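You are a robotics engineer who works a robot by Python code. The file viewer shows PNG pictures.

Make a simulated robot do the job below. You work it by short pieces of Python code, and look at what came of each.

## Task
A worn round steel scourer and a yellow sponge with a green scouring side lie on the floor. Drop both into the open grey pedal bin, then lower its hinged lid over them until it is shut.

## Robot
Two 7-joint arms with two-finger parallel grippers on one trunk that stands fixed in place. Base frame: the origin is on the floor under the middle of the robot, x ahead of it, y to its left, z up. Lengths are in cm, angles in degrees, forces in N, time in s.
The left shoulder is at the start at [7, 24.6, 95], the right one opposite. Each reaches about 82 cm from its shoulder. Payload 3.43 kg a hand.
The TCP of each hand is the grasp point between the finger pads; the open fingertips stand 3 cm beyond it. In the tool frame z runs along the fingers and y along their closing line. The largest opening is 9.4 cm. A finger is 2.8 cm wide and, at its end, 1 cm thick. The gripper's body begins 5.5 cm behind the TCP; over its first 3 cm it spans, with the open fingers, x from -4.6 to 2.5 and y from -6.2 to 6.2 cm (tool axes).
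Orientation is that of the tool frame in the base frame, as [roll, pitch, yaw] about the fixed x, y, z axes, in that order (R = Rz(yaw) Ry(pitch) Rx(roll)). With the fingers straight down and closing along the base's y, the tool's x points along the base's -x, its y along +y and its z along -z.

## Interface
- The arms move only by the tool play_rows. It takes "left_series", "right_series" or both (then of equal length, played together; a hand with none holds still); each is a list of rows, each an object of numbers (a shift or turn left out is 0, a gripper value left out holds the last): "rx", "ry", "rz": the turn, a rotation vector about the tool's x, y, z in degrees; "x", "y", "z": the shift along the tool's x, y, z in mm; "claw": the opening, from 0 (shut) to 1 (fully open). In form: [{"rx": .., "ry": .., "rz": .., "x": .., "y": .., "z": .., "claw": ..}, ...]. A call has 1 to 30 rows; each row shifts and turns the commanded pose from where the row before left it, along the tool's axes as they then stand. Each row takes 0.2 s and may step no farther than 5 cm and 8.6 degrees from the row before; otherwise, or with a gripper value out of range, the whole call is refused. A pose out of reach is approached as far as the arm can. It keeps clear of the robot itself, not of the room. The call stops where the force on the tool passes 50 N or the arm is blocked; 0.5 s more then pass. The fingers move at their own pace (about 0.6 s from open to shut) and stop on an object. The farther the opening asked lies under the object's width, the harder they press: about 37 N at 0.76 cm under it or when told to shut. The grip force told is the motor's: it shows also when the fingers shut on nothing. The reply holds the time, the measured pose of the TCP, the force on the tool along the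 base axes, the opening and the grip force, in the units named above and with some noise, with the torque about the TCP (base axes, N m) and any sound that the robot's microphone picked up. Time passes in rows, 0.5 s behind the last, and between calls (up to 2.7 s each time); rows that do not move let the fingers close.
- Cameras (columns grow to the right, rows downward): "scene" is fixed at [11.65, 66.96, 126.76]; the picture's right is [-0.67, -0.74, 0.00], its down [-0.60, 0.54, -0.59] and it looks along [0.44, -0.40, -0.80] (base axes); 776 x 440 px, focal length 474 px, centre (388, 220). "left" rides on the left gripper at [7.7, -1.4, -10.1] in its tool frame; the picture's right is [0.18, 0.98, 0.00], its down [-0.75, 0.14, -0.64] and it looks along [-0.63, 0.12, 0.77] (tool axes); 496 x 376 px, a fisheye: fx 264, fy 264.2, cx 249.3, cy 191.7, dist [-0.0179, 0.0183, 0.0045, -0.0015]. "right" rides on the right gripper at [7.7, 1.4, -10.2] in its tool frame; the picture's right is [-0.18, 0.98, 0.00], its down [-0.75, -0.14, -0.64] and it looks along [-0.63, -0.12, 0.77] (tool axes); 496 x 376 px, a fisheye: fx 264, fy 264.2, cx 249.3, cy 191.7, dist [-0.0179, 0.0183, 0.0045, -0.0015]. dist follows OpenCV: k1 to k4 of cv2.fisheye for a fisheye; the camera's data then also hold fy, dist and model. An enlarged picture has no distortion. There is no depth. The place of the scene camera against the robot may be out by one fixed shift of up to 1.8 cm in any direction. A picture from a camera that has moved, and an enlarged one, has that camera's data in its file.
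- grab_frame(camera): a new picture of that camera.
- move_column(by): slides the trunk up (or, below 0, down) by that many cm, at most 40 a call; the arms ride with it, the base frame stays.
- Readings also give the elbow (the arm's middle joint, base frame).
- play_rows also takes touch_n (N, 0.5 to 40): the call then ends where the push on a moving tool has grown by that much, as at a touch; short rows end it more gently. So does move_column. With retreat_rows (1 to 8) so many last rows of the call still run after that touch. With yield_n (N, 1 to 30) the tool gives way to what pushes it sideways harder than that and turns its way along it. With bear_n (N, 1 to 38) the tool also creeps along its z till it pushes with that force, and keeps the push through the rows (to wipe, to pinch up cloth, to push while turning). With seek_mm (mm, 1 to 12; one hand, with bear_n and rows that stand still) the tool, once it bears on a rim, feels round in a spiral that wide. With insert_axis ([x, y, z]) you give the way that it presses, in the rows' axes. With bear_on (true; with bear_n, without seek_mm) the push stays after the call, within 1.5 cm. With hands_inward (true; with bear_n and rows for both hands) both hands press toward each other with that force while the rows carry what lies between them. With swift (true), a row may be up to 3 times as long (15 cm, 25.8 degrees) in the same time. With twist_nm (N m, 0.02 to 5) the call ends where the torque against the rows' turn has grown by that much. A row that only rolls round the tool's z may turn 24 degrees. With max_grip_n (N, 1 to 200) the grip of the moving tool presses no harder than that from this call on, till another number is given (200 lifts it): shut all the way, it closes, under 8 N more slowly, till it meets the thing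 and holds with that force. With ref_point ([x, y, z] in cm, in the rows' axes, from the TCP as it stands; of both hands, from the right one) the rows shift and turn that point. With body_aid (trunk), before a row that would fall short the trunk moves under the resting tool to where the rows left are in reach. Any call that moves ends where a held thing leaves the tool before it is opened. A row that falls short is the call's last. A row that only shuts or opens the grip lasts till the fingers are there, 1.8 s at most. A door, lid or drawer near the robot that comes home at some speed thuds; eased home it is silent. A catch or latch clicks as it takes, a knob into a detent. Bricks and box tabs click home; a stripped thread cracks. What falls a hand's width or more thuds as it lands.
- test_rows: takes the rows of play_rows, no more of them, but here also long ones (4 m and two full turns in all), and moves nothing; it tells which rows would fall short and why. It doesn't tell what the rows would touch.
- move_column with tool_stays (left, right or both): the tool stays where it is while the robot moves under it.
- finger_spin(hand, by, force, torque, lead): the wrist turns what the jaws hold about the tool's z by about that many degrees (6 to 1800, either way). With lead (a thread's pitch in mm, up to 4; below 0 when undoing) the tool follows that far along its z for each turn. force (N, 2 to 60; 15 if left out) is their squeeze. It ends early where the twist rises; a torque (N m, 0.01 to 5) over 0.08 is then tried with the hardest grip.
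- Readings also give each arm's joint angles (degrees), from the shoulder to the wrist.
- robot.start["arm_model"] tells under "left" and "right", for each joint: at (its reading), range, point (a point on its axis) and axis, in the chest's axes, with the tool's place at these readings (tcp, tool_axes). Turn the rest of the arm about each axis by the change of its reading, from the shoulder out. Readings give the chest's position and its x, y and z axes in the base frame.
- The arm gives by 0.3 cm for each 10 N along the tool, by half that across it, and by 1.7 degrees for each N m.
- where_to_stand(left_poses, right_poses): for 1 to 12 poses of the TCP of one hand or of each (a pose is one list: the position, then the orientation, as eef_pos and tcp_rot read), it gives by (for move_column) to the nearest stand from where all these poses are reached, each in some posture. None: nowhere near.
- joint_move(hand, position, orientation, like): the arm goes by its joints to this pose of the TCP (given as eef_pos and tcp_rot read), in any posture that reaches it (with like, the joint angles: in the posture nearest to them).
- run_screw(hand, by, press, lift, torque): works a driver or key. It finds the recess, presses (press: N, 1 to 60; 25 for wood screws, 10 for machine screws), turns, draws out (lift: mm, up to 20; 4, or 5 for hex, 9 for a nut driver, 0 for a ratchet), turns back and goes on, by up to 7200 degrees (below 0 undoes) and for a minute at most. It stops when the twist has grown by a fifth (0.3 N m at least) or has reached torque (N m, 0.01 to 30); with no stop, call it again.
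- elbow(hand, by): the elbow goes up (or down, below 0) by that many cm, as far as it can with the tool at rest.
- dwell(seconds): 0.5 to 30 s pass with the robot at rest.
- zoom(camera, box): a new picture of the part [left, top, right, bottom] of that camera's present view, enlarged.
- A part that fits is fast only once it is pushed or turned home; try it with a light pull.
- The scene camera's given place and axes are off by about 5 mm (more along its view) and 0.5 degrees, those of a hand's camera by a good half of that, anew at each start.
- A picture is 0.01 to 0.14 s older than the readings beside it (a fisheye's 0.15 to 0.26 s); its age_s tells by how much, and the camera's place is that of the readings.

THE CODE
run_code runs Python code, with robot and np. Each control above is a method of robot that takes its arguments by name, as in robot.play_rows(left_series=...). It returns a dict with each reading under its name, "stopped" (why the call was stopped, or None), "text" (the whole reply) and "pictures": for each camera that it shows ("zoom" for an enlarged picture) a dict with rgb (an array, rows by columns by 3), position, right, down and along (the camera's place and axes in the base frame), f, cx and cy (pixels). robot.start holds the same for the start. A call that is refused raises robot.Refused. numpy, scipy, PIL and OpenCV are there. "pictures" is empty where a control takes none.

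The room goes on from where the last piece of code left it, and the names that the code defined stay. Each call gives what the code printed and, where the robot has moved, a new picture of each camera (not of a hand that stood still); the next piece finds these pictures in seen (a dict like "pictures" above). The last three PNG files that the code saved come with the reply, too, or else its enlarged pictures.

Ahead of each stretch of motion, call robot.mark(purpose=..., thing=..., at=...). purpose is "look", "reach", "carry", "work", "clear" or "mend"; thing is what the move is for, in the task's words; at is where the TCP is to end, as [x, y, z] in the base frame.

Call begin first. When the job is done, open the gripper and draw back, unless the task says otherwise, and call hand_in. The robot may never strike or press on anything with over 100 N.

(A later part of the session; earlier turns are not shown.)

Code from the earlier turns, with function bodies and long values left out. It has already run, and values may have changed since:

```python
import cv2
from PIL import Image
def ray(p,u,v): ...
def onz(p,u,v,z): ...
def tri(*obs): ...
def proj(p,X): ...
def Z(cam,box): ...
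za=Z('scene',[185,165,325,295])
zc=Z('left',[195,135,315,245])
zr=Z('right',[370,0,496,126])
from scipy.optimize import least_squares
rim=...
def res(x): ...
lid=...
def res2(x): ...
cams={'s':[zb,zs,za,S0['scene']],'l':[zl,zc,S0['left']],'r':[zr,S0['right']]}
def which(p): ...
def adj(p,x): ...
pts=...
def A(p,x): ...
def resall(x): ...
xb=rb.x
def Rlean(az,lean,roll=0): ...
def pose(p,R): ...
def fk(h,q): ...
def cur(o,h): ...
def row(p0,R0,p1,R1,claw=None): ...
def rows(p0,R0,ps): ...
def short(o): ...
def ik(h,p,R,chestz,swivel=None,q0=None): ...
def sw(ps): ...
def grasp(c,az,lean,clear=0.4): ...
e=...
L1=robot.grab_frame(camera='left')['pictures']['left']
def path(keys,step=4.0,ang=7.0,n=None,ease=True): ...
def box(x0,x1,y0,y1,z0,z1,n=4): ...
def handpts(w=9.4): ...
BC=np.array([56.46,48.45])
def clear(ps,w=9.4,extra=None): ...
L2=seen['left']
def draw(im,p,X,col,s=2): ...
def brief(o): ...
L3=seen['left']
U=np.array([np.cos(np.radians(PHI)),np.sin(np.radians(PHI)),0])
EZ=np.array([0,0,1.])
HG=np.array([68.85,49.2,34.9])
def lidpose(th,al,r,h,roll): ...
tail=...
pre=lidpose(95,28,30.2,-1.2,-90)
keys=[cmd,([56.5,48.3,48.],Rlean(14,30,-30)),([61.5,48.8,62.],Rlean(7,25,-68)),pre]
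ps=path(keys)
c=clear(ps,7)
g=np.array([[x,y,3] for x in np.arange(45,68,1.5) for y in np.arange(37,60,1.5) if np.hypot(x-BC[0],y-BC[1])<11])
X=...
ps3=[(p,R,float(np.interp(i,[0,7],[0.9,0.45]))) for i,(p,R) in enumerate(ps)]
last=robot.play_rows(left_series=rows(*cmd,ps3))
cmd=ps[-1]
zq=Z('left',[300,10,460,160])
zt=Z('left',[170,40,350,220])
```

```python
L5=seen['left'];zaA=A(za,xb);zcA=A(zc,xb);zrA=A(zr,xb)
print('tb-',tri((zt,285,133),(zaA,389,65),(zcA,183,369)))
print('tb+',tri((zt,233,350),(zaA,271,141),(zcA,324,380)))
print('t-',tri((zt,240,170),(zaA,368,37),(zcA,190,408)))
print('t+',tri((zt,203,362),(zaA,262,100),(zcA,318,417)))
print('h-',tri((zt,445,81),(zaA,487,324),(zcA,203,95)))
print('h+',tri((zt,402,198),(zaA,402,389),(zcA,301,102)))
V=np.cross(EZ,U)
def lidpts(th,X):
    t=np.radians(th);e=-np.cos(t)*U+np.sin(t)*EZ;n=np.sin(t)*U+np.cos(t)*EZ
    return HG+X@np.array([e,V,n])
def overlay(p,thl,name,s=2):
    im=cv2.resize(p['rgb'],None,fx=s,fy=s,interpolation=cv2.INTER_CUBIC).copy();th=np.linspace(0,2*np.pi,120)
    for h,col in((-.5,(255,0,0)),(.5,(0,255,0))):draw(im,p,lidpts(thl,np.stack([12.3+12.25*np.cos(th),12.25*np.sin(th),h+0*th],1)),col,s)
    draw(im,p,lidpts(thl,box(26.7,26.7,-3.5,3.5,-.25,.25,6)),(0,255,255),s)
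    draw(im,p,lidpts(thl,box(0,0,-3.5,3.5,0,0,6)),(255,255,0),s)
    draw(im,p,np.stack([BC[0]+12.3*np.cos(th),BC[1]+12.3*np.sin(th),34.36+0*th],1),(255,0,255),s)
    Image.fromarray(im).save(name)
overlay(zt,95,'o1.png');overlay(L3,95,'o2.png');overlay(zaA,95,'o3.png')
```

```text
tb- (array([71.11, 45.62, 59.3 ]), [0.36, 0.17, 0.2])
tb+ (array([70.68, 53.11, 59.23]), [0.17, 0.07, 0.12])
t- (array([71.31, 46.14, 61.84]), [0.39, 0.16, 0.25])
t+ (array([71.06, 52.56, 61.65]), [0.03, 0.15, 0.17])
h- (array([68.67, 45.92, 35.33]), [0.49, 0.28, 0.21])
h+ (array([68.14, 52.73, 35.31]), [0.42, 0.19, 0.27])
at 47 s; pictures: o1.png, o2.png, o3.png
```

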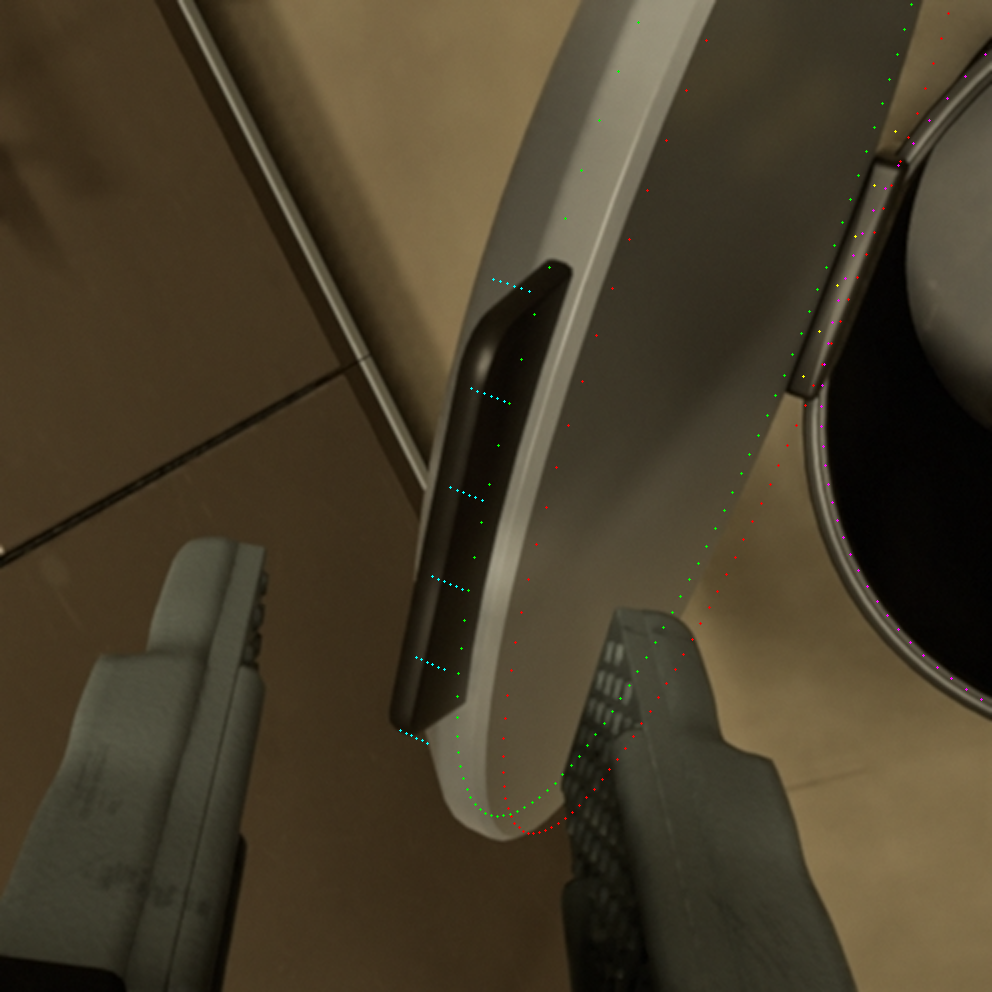

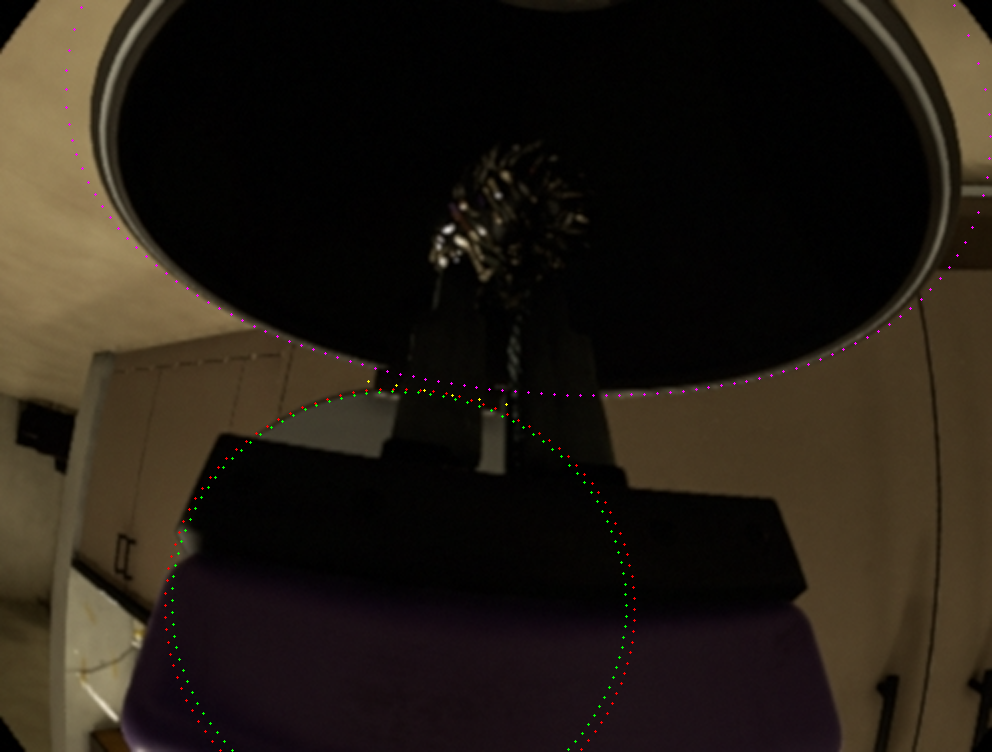

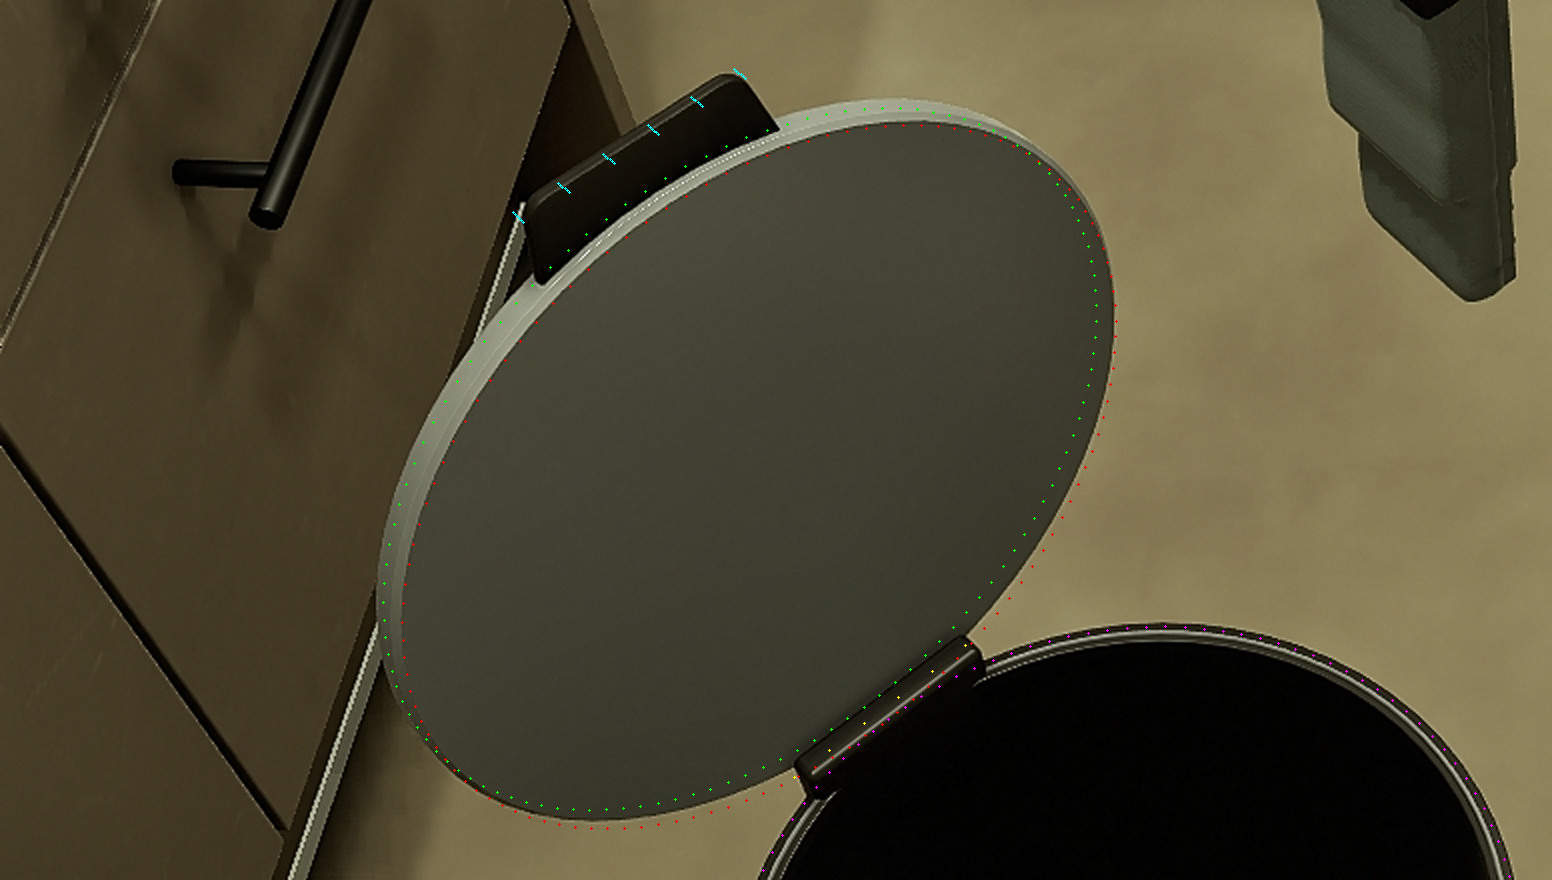

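```python
cams['l']+=[L1,L3,L5,zq,zt]
rim2=rim+[(L3,u/2,v/2) for u,v in[(91,110),(138,0),(130,240),(300,350),(590,396),(850,345),(961,165),(875,0),(940,255)]]+[(zq,u,v) for u,v in[(285,167),(424,295),(49,378),(178,492),(140,212),(390,205),(350,429)]]+[(L1,272,150.5),(L1,185.5,215)]
rim_old=rim;rim=rim2
for k,ob in {'tb-':(zt,285,133),'tb+':(zt,233,350),'t-':(zt,243,166),'t+':(zt,203,362),'h-':(zt,445,81),'h+':(zt,402,198)}.items():pts[k]=pts[k][:3]+[ob]
lid=lid[:19]+[(zt,u/2,v/2) for u,v in[(715,0),(600,265),(520,560),(487,780),(912,40),(740,500)]]
rb=least_squares(resall,xb);xc=rb.x
print(xc[:18].reshape(3,6),'rim',xc[18:22],'lid',xc[22:25],np.degrees(xc[25:27]),xc[27],np.abs(rb.fun).max())
for k,obs in pts.items():print(k,tri(*[(A(p,xc),u,v) for p,u,v in obs]))
```

```text
[[ 0.19 -1.35 -0.99 -0.23 -0.14  0.24]
 [-0.37 -0.33  0.45  0.07 -0.31  0.34]
 [ 0.36  0.4  -0.4  -0.23 -0.45  0.08]] rim [56.75 48.46 34.87 12.22] lid [69.61 49.25 47.77] [ 3.76 -3.56] 12.179146178186205 0.6400124908401903
h- (array([68.66, 45.85, 35.72]), [0.14, 0.09, 0.28, 0.27])
h+ (array([68.05, 52.68, 36.06]), [0.07, 0.22, 0.1, 0.11])
t- (array([71.41, 46.09, 61.85]), [0.04, 0.11, 0.17, 0.22])
t+ (array([70.86, 52.57, 62.04]), [0.21, 0.14, 0.03, 0.19])
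tb- (array([71.12, 45.61, 59.56]), [0.03, 0.08, 0.12, 0.16])
tb+ (array([70.51, 53.11, 59.73]), [0.03, 0.11, 0.21, 0.12])
ped (array([41.85, 47.5 ,  4.94]), [0.07, 0.11, 0.04])
sc (array([67.81, -6.34,  2.55]), [0.03, 0.05, 0.02])
sp (array([ 56.16, -16.51,   3.3 ]), [0.08, 0.07, 0.15])
stain (array([137.01,  17.21,   0.47]), [0.1, 0.04, 0.13])
at 47 s; pictures: none, as the robot has not moved
```

```python
HG=np.array([68.95,49.25,34.95])
eng=lidpose(95,28,24.5,0.35,-90)
psA=path([cmd,eng],step=2.2);psA=[(p,R,w/9.4) for (p,R),w in zip(psA,[4.2]*(len(psA)-2)+[3.7,3.3])]
ths=[93.5,91,87.5,83.5,79,74,69,64,59,54,49,44,39,34,29,25,22,20.5]
def sched(th):
    al=np.interp(th,[0,55,95],[-6,0,28]);r_=np.interp(th,[0,55,95],[25.2,25.1,24.5]);h=np.interp(th,[55,95],[0.1,0.35])
    return lidpose(th,al,r_,h,-90)
ws=[3.3,3.3,2.95,2.95,2.6,2.6,2.25,1.9,1.9,1.5]+[1.5]*8
psB=[sched(t)+(w/9.4,) for t,w in zip(ths,ws)]
o=robot.test_rows(left_series=rows(*cmd,psA+psB+[sched(10),sched(0),lidpose(0,-6,33,0,-90)]));print(len(psA),short(o))
if 'every row' in o['text']:
    last=robot.play_rows(left_series=rows(*cmd,psA));brief(last);cmd=psA[-1][:2];print(cmd[0])
    zt2=Z('left',[170,70,350,250])
```

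```text
5 every row is in reach
stopped None {'left_eef_pos': [70.13, 49.34, 61.99], 'left_tcp_rot': [-157.4, 0.1, -86.2], 'left_force': [-0.4, 0.1, -0.3], 'left_wrist_torque': [-0.01, -0.01, 0.01], 'left_grip_width': 3.29, 'left_gripper_force': 0.0, 'left_joint angles': [113.1, 36.5, 40.8, 35.0, 110.5, 75.8, -119.0], 'left_elbow': [30.19, 40.09, 79.54], "left joints allow a turn about the tool's z of": [50.0, -300.0]} ['time: 48.4']
[70.26 49.34 62.09]
at 48 s; pictures: scene, left, 256_zoom.png
```

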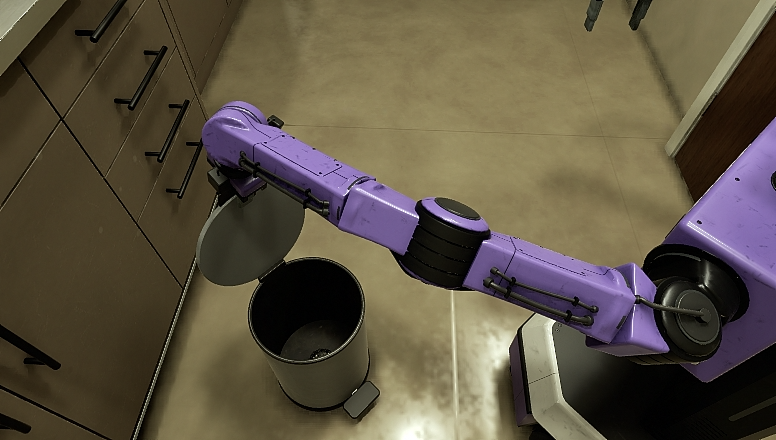

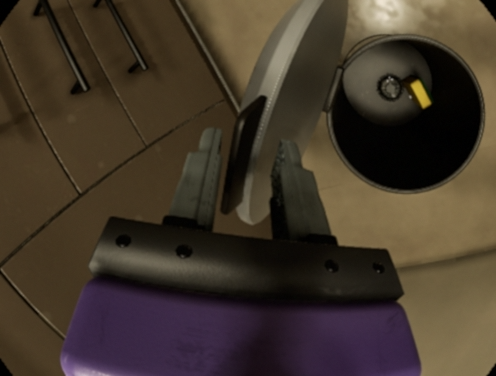

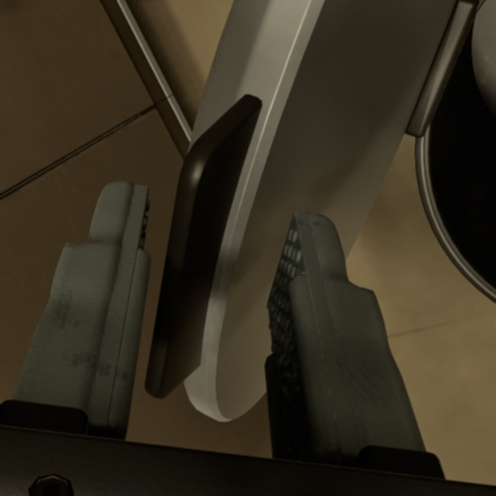

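```python
robot.mark(purpose='work',thing='bin lid',at=[float(v) for v in sched(0)[0]])
last=robot.play_rows(left_series=rows(*cmd,psB));brief(last);cmd=psB[-1][:2];print(cmd[0])
zt3=Z('left',[170,50,350,230]);zs3=Z('scene',[230,220,430,400])
```

```text
stopped None {'left_eef_pos': [42.72, 47.68, 44.88], 'left_tcp_rot': [-114.3, 0.1, -86.3], 'left_force': [-1.5, -0.8, -1.5], 'left_wrist_torque': [0.02, 0.02, 0.01], 'left_grip_width': 1.55, 'left_gripper_force': 0.1, 'left_joint angles': [130.7, 141.9, 34.2, 124.6, 35.9, 25.7, -88.8], 'left_elbow': [-7.83, 43.85, 55.98], "left joints allow a turn about the tool's z of": [210.0, -270.0]} ['time: 52.9']
[42.74 47.51 45.09]
at 53 s; pictures: scene, left, 259_zoom.png, 260_zoom.png
```

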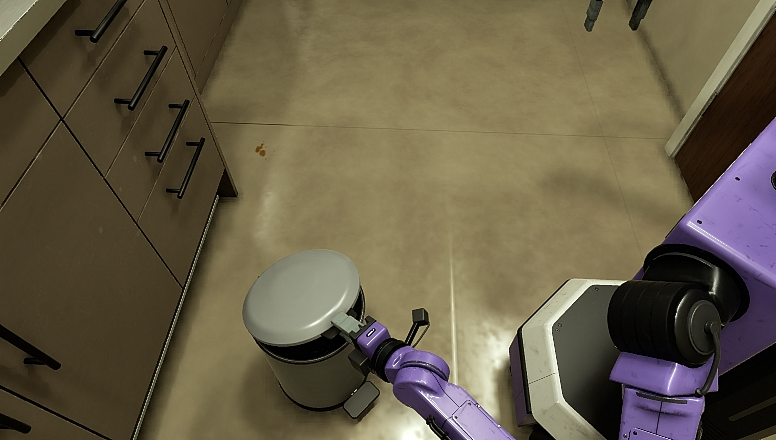

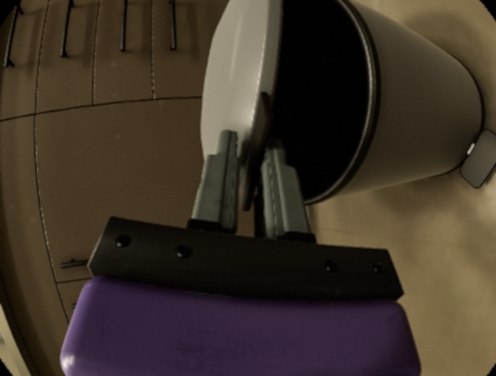

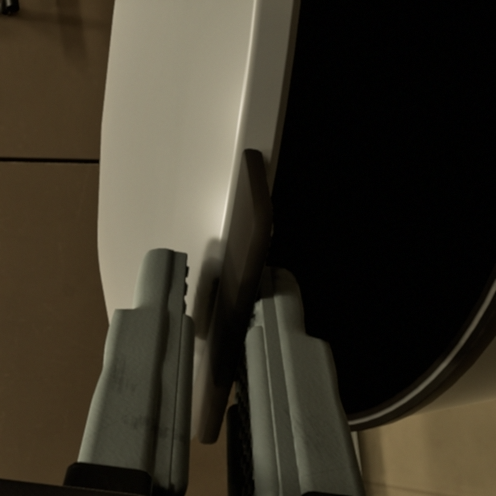

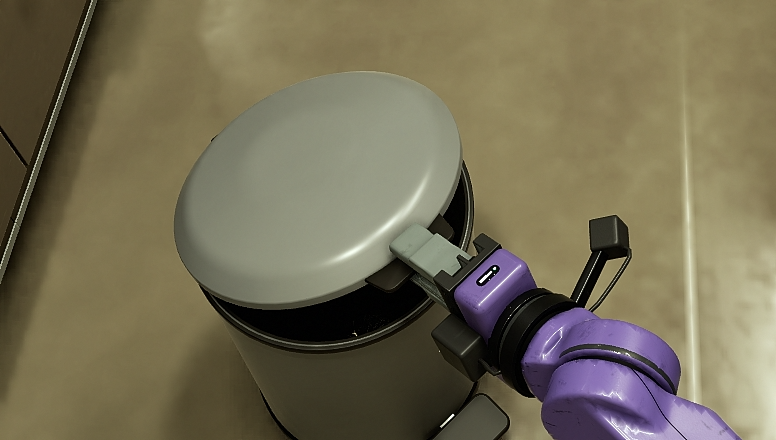

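```python
L6=seen['left'];pl,Rl=cur(last,'left')
def onv(p,u,v,vv):
    o,d=ray(p,u,v);return o+d*((HG+V*vv-o)@V)/(d@V)
def rep(n,X):
    d=X-HG;print(n,X,'tool',Rl.T@(X-pl),'r %.2f th %.1f'%(np.hypot(d@U,d[2]),np.degrees(np.arctan2(d[2],-d@U))))
rep('tab base -',onv(zt3,254,150,-3.65));rep('tab tip +',onv(zt3,208,441,3.3));rep('tab tip -',onv(zt3,262,220,-3.2))
zs3A=A(zs3,xb)
X,e=tri((zt3,245,151),(zs3A,440,214));rep('tri base-',X);print(e)
X,e=tri((zt3,201,438),(zs3A,390,288));rep('tri tip+',X);print(e)
X,e=tri((zt3,150,251),(zs3A,416,224));rep('tri fingertip',X);print(e)
for uv in[(381,95),(378,125),(369,152),(355,175),(330,197)]:
    print(uv,[(z,onz(L6,*uv,z)[:2],round(np.linalg.norm(onz(L6,*uv,z)[:2]-BC),2)) for z in(33.5,34,34.4)])
overlay(L6,19.5,'o1.png');overlay(zs3A,19.5,'o2.png')
print('end tip',sched(0)[0]+3*sched(0)[1][:,2])
```

```text
tab base - [45.34 44.02 43.69] tool [3.82 0.1  2.65] r 25.45 th 20.1
tab tip + [43.69 50.88 43.87] tool [-3.13  0.45  1.49] r 26.63 th 19.6
tab tip - [43.22 44.33 44.48] tool [3.37 0.25 0.42] r 27.69 th 20.1
Traceback (most recent call last):
  File "code32", line 8, in <module>
    zs3A=A(zs3,xb)
  File "code4", line 17, in A
    i='slr'.index(which(p));return adj(p,x[6*i:6*i+6])
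TypeError: index() argument 1 must be str, not None
at 53 s; pictures: none, as the robot has not moved
```

```python
zs3A=adj(zs3,xb[:6])
X,e=tri((zt3,245,151),(zs3A,440,214));rep('tri base-',X);print(e)
X,e=tri((zt3,201,438),(zs3A,390,288));rep('tri tip+',X);print(e)
X,e=tri((zt3,150,251),(zs3A,416,224));rep('tri fingertip',X);print(e)
for uv in[(381,95),(378,125),(369,152),(355,175),(330,197)]:
    print(uv,[(z,onz(L6,*uv,z)[:2],round(np.linalg.norm(onz(L6,*uv,z)[:2]-BC),2)) for z in(33.5,34,34.4)])
overlay(L6,19.5,'o1.png');overlay(zs3A,19.5,'o2.png')
print('end tip',sched(0)[0]+3*sched(0)[1][:,2])
```

```text
tri base- [46.   44.14 43.65] tool [ 3.75 -0.14  3.28] r 24.81 th 20.5
[0.21, 0.21]
tri tip+ [43.73 50.71 44.11] tool [-2.96  0.21  1.42] r 26.69 th 20.1
[0.04, 0.04]
tri fingertip [45.86 46.44 45.42] tool [ 1.44 -1.75  2.56] r 25.48 th 24.3
[0.15, 0.15]
(381, 95) [(33.5, array([46.08, 43.57]), np.float64(11.47)), (34, array([45.75, 43.44]), np.float64(11.83)), (34.4, array([45.47, 43.34]), np.float64(12.11))]
(378, 125) [(33.5, array([45.15, 45.66]), np.float64(11.65)), (34, array([44.84, 45.47]), np.float64(12.0)), (34.4, array([44.59, 45.32]), np.float64(12.28))]
(369, 152) [(33.5, array([44.72, 47.92]), np.float64(11.75)), (34, array([44.42, 47.66]), np.float64(12.06)), (34.4, array([44.18, 47.46]), np.float64(12.32))]
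(355, 175) [(33.5, array([44.81, 50.4 ]), np.float64(11.82)), (34, array([44.51, 50.07]), np.float64(12.06)), (34.4, array([44.27, 49.81]), np.float64(12.27))]
(330, 197) [(33.5, array([45.94, 54.15]), np.float64(11.96)), (34, array([45.61, 53.71]), np.float64(12.06)), (34.4, array([45.34, 53.36]), np.float64(12.15))]
end tip [43.81 47.58 35.05]
at 53 s; pictures: o1.png, o2.png
```

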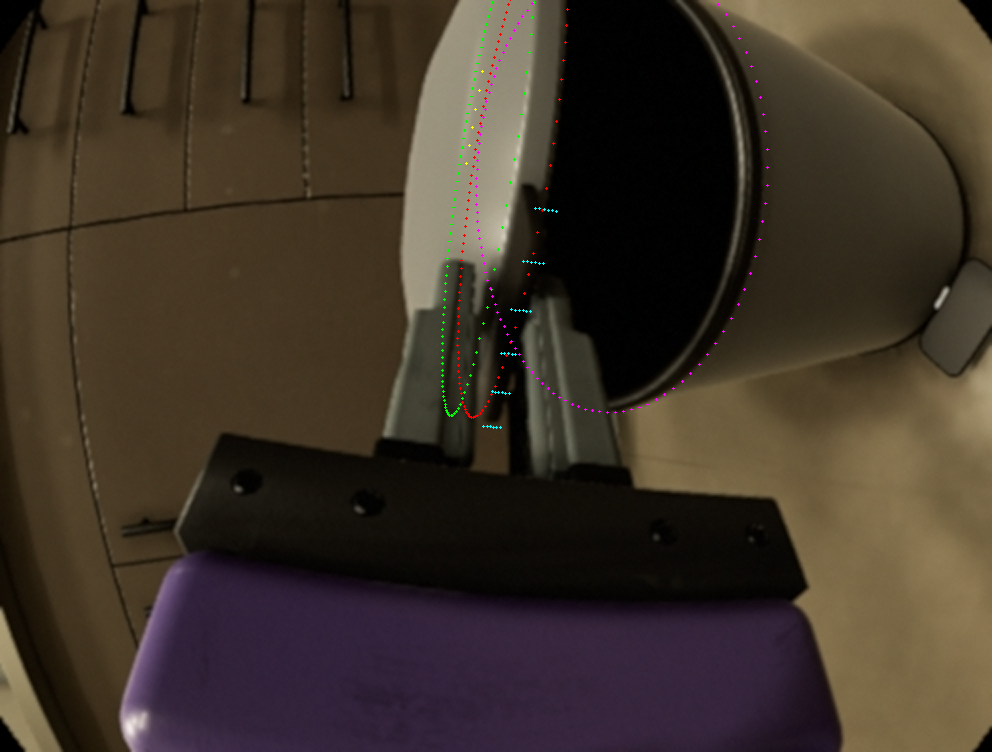

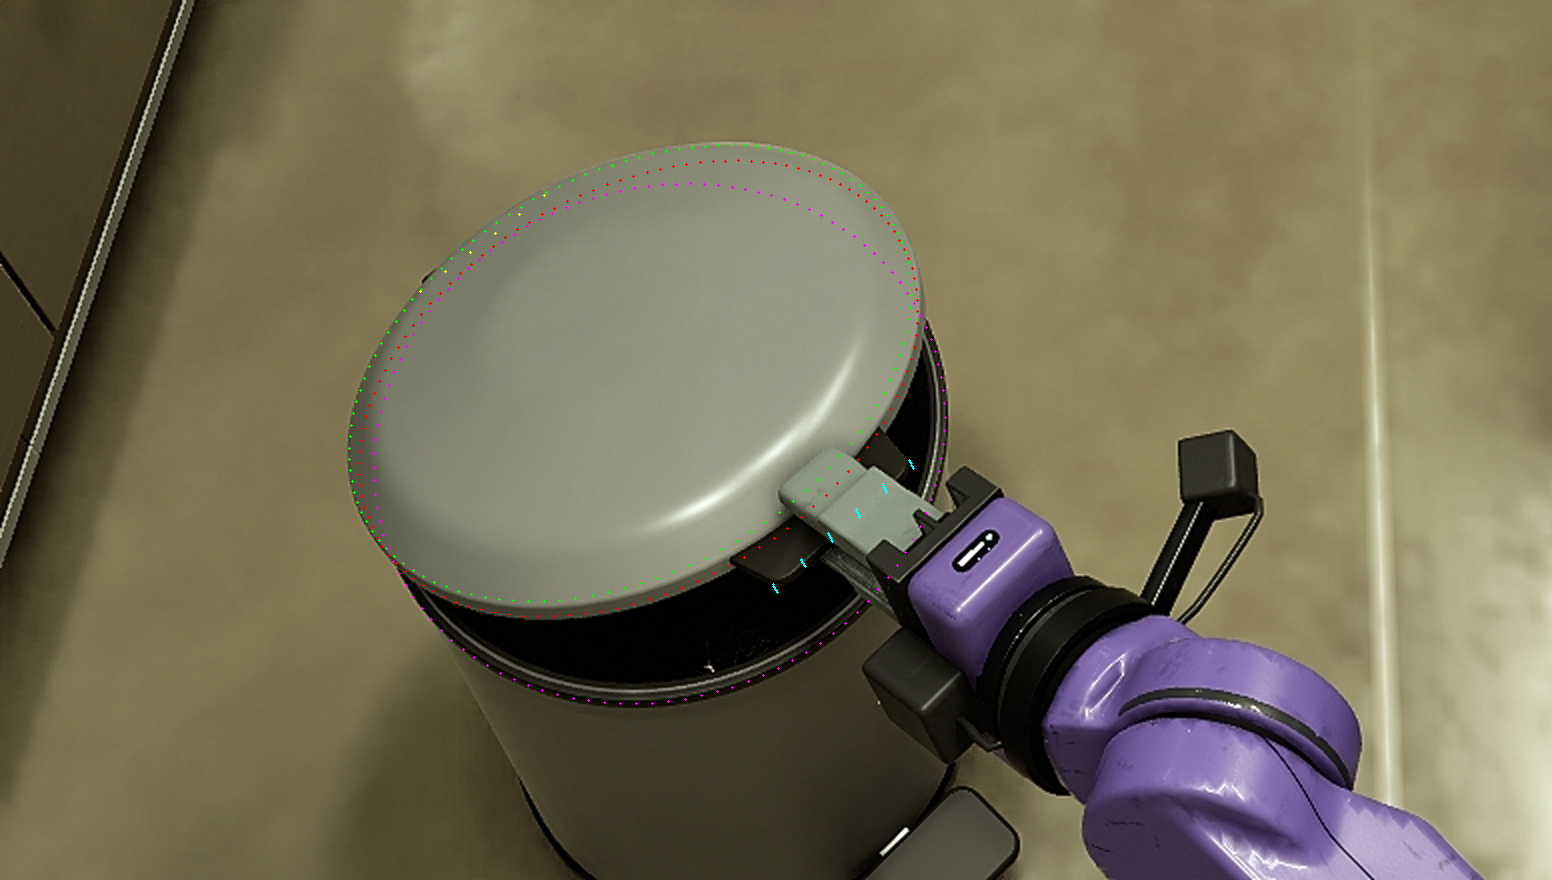

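```python
ths=[19.3,17,14,11,8.3,6,4.3,3,2,1.3,.7,.2,-.2]
psC=[lidpose(t,np.interp(t,[0,55],[-6,0]),np.interp(t,[5,20.5],[25.35,25.16]),0.1,-90) for t in ths]
o=robot.test_rows(left_series=rows(*cmd,psC));print(short(o))
if 'every row' in o['text']:
    last=robot.play_rows(left_series=rows(*cmd,psC));brief(last);cmd=psC[-1][:2];print(cmd[0])
    zt4=Z('left',[170,50,350,230]);zs4=Z('scene',[230,240,430,420])
```

```text
every row is in reach
stopped None {'left_eef_pos': [40.66, 47.44, 35.24], 'left_tcp_rot': [-96.0, 0.0, -86.3], 'left_force': [0.0, -0.4, 0.5], 'left_wrist_torque': [-0.01, -0.02, -0.01], 'left_grip_width': 1.52, 'left_gripper_force': 0.1, 'left_joint angles': [134.0, 140.9, 13.0, 103.3, 53.6, -24.9, -88.8], 'left_elbow': [-7.15, 43.35, 54.61], "left joints allow a turn about the tool's z of": [90.0, -270.0]} ['time: 56.7', 'heard: thud']
[40.68 47.37 35.26]
at 57 s; pictures: scene, left, 264_zoom.png, 265_zoom.png
```

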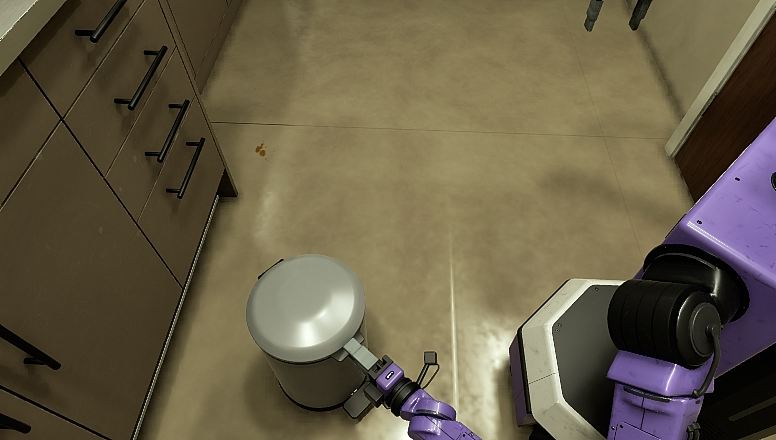

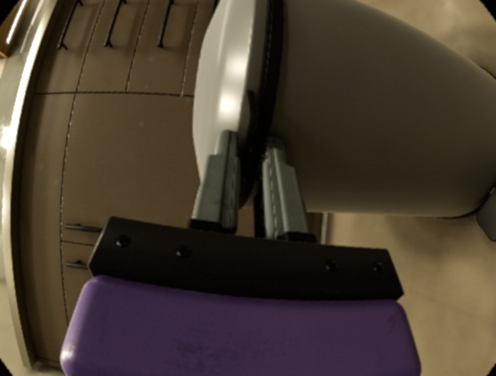

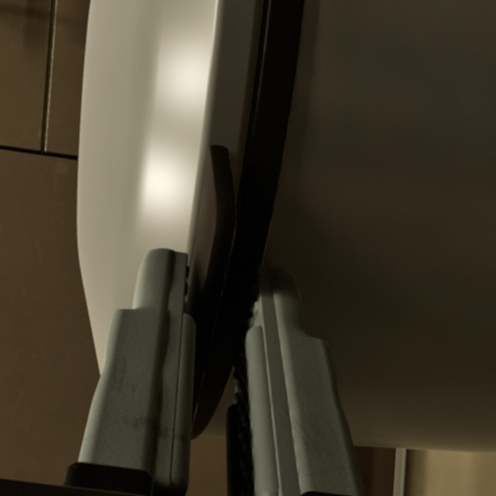

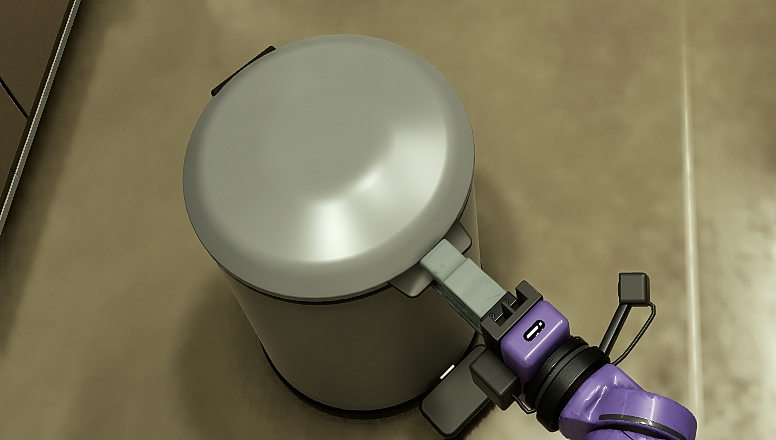

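```python
end=(cmd[0]-cmd[1][:,2]*9+[0,0,0.5],cmd[1])
ps=path([cmd,end],step=2.5);ps=[(p,R,c) for (p,R),c in zip(ps,np.interp(range(len(ps)),[0,3],[0.35,1]))]
o=robot.test_rows(left_series=rows(*cmd,ps));print(short(o))
if 'every row' in o['text']:
    robot.mark(purpose='clear',thing='bin lid',at=[float(v) for v in end[0]])
    last=robot.play_rows(left_series=rows(*cmd,ps));brief(last);cmd=end
    zt5=Z('left',[170,30,370,230]);zs5=Z('scene',[230,240,430,420])
```

```text
every row is in reach
stopped None {'left_eef_pos': [31.56, 46.75, 36.54], 'left_tcp_rot': [-95.8, 0.0, -86.5], 'left_force': [0.4, -0.2, -0.9], 'left_wrist_torque': [0.0, 0.01, 0.0], 'left_grip_width': 9.41, 'left_gripper_force': 0.0, 'left_joint angles': [109.8, 134.3, 17.4, 112.2, 71.2, -43.7, -90.4], 'left_elbow': [-10.52, 46.04, 62.55], "left joints allow a turn about the tool's z of": [90.0, -260.0]} ['time: 58.2']
at 58 s; pictures: scene, left, 269_zoom.png, 270_zoom.png
```

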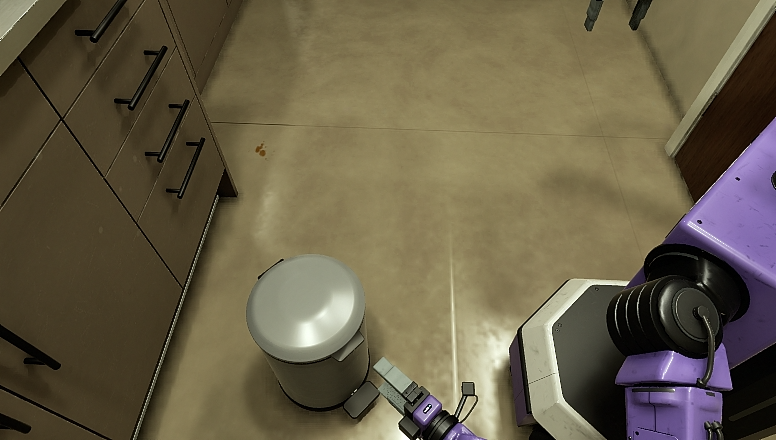

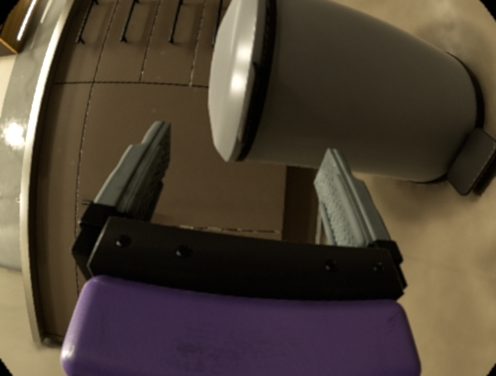

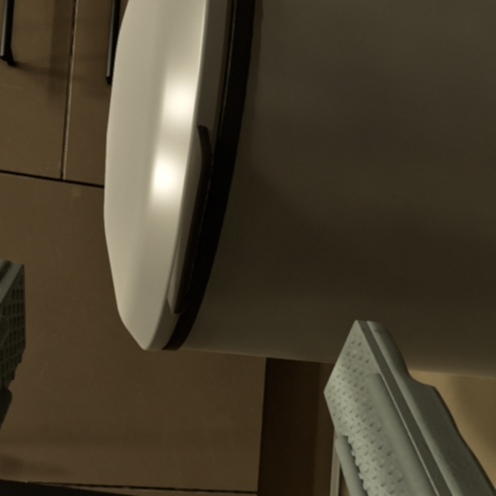

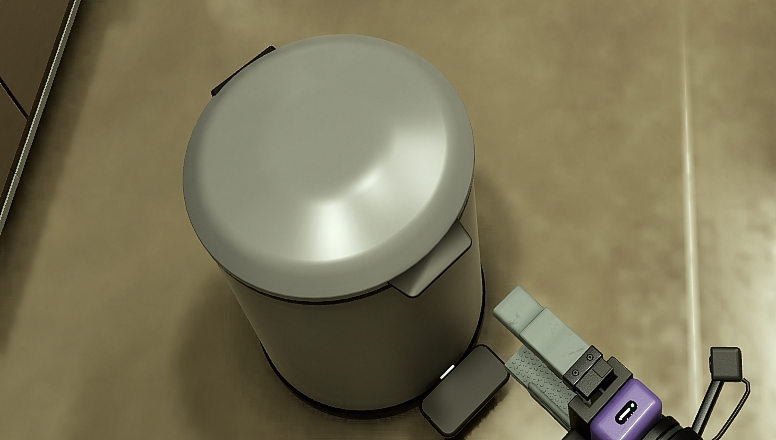

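```python
zf=Z('left',[200,0,330,170])
Image.fromarray((255*(zf['rgb']/255.)**0.45).astype(np.uint8)).resize((992,992)).save('g.png')
```

```text
at 58 s; pictures: g.png
```

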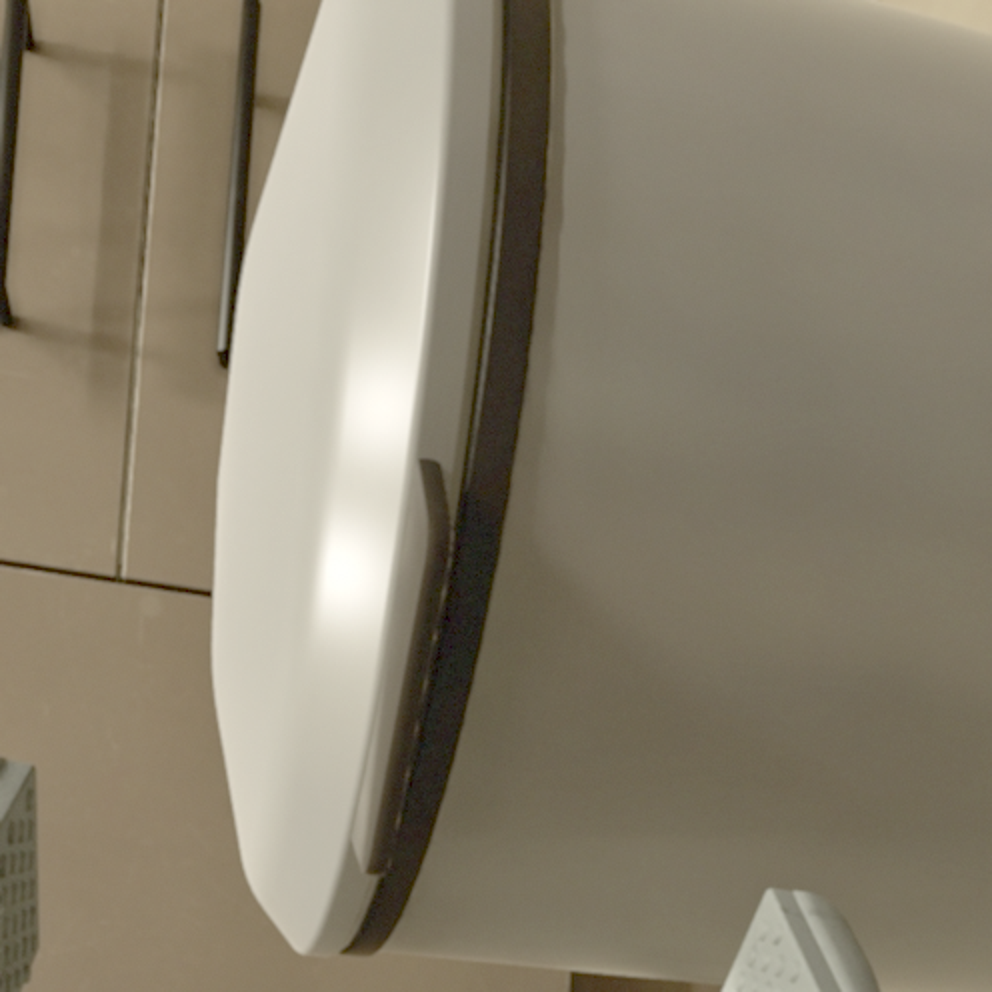

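Request:
hand_in()

```text
Handed in.
```

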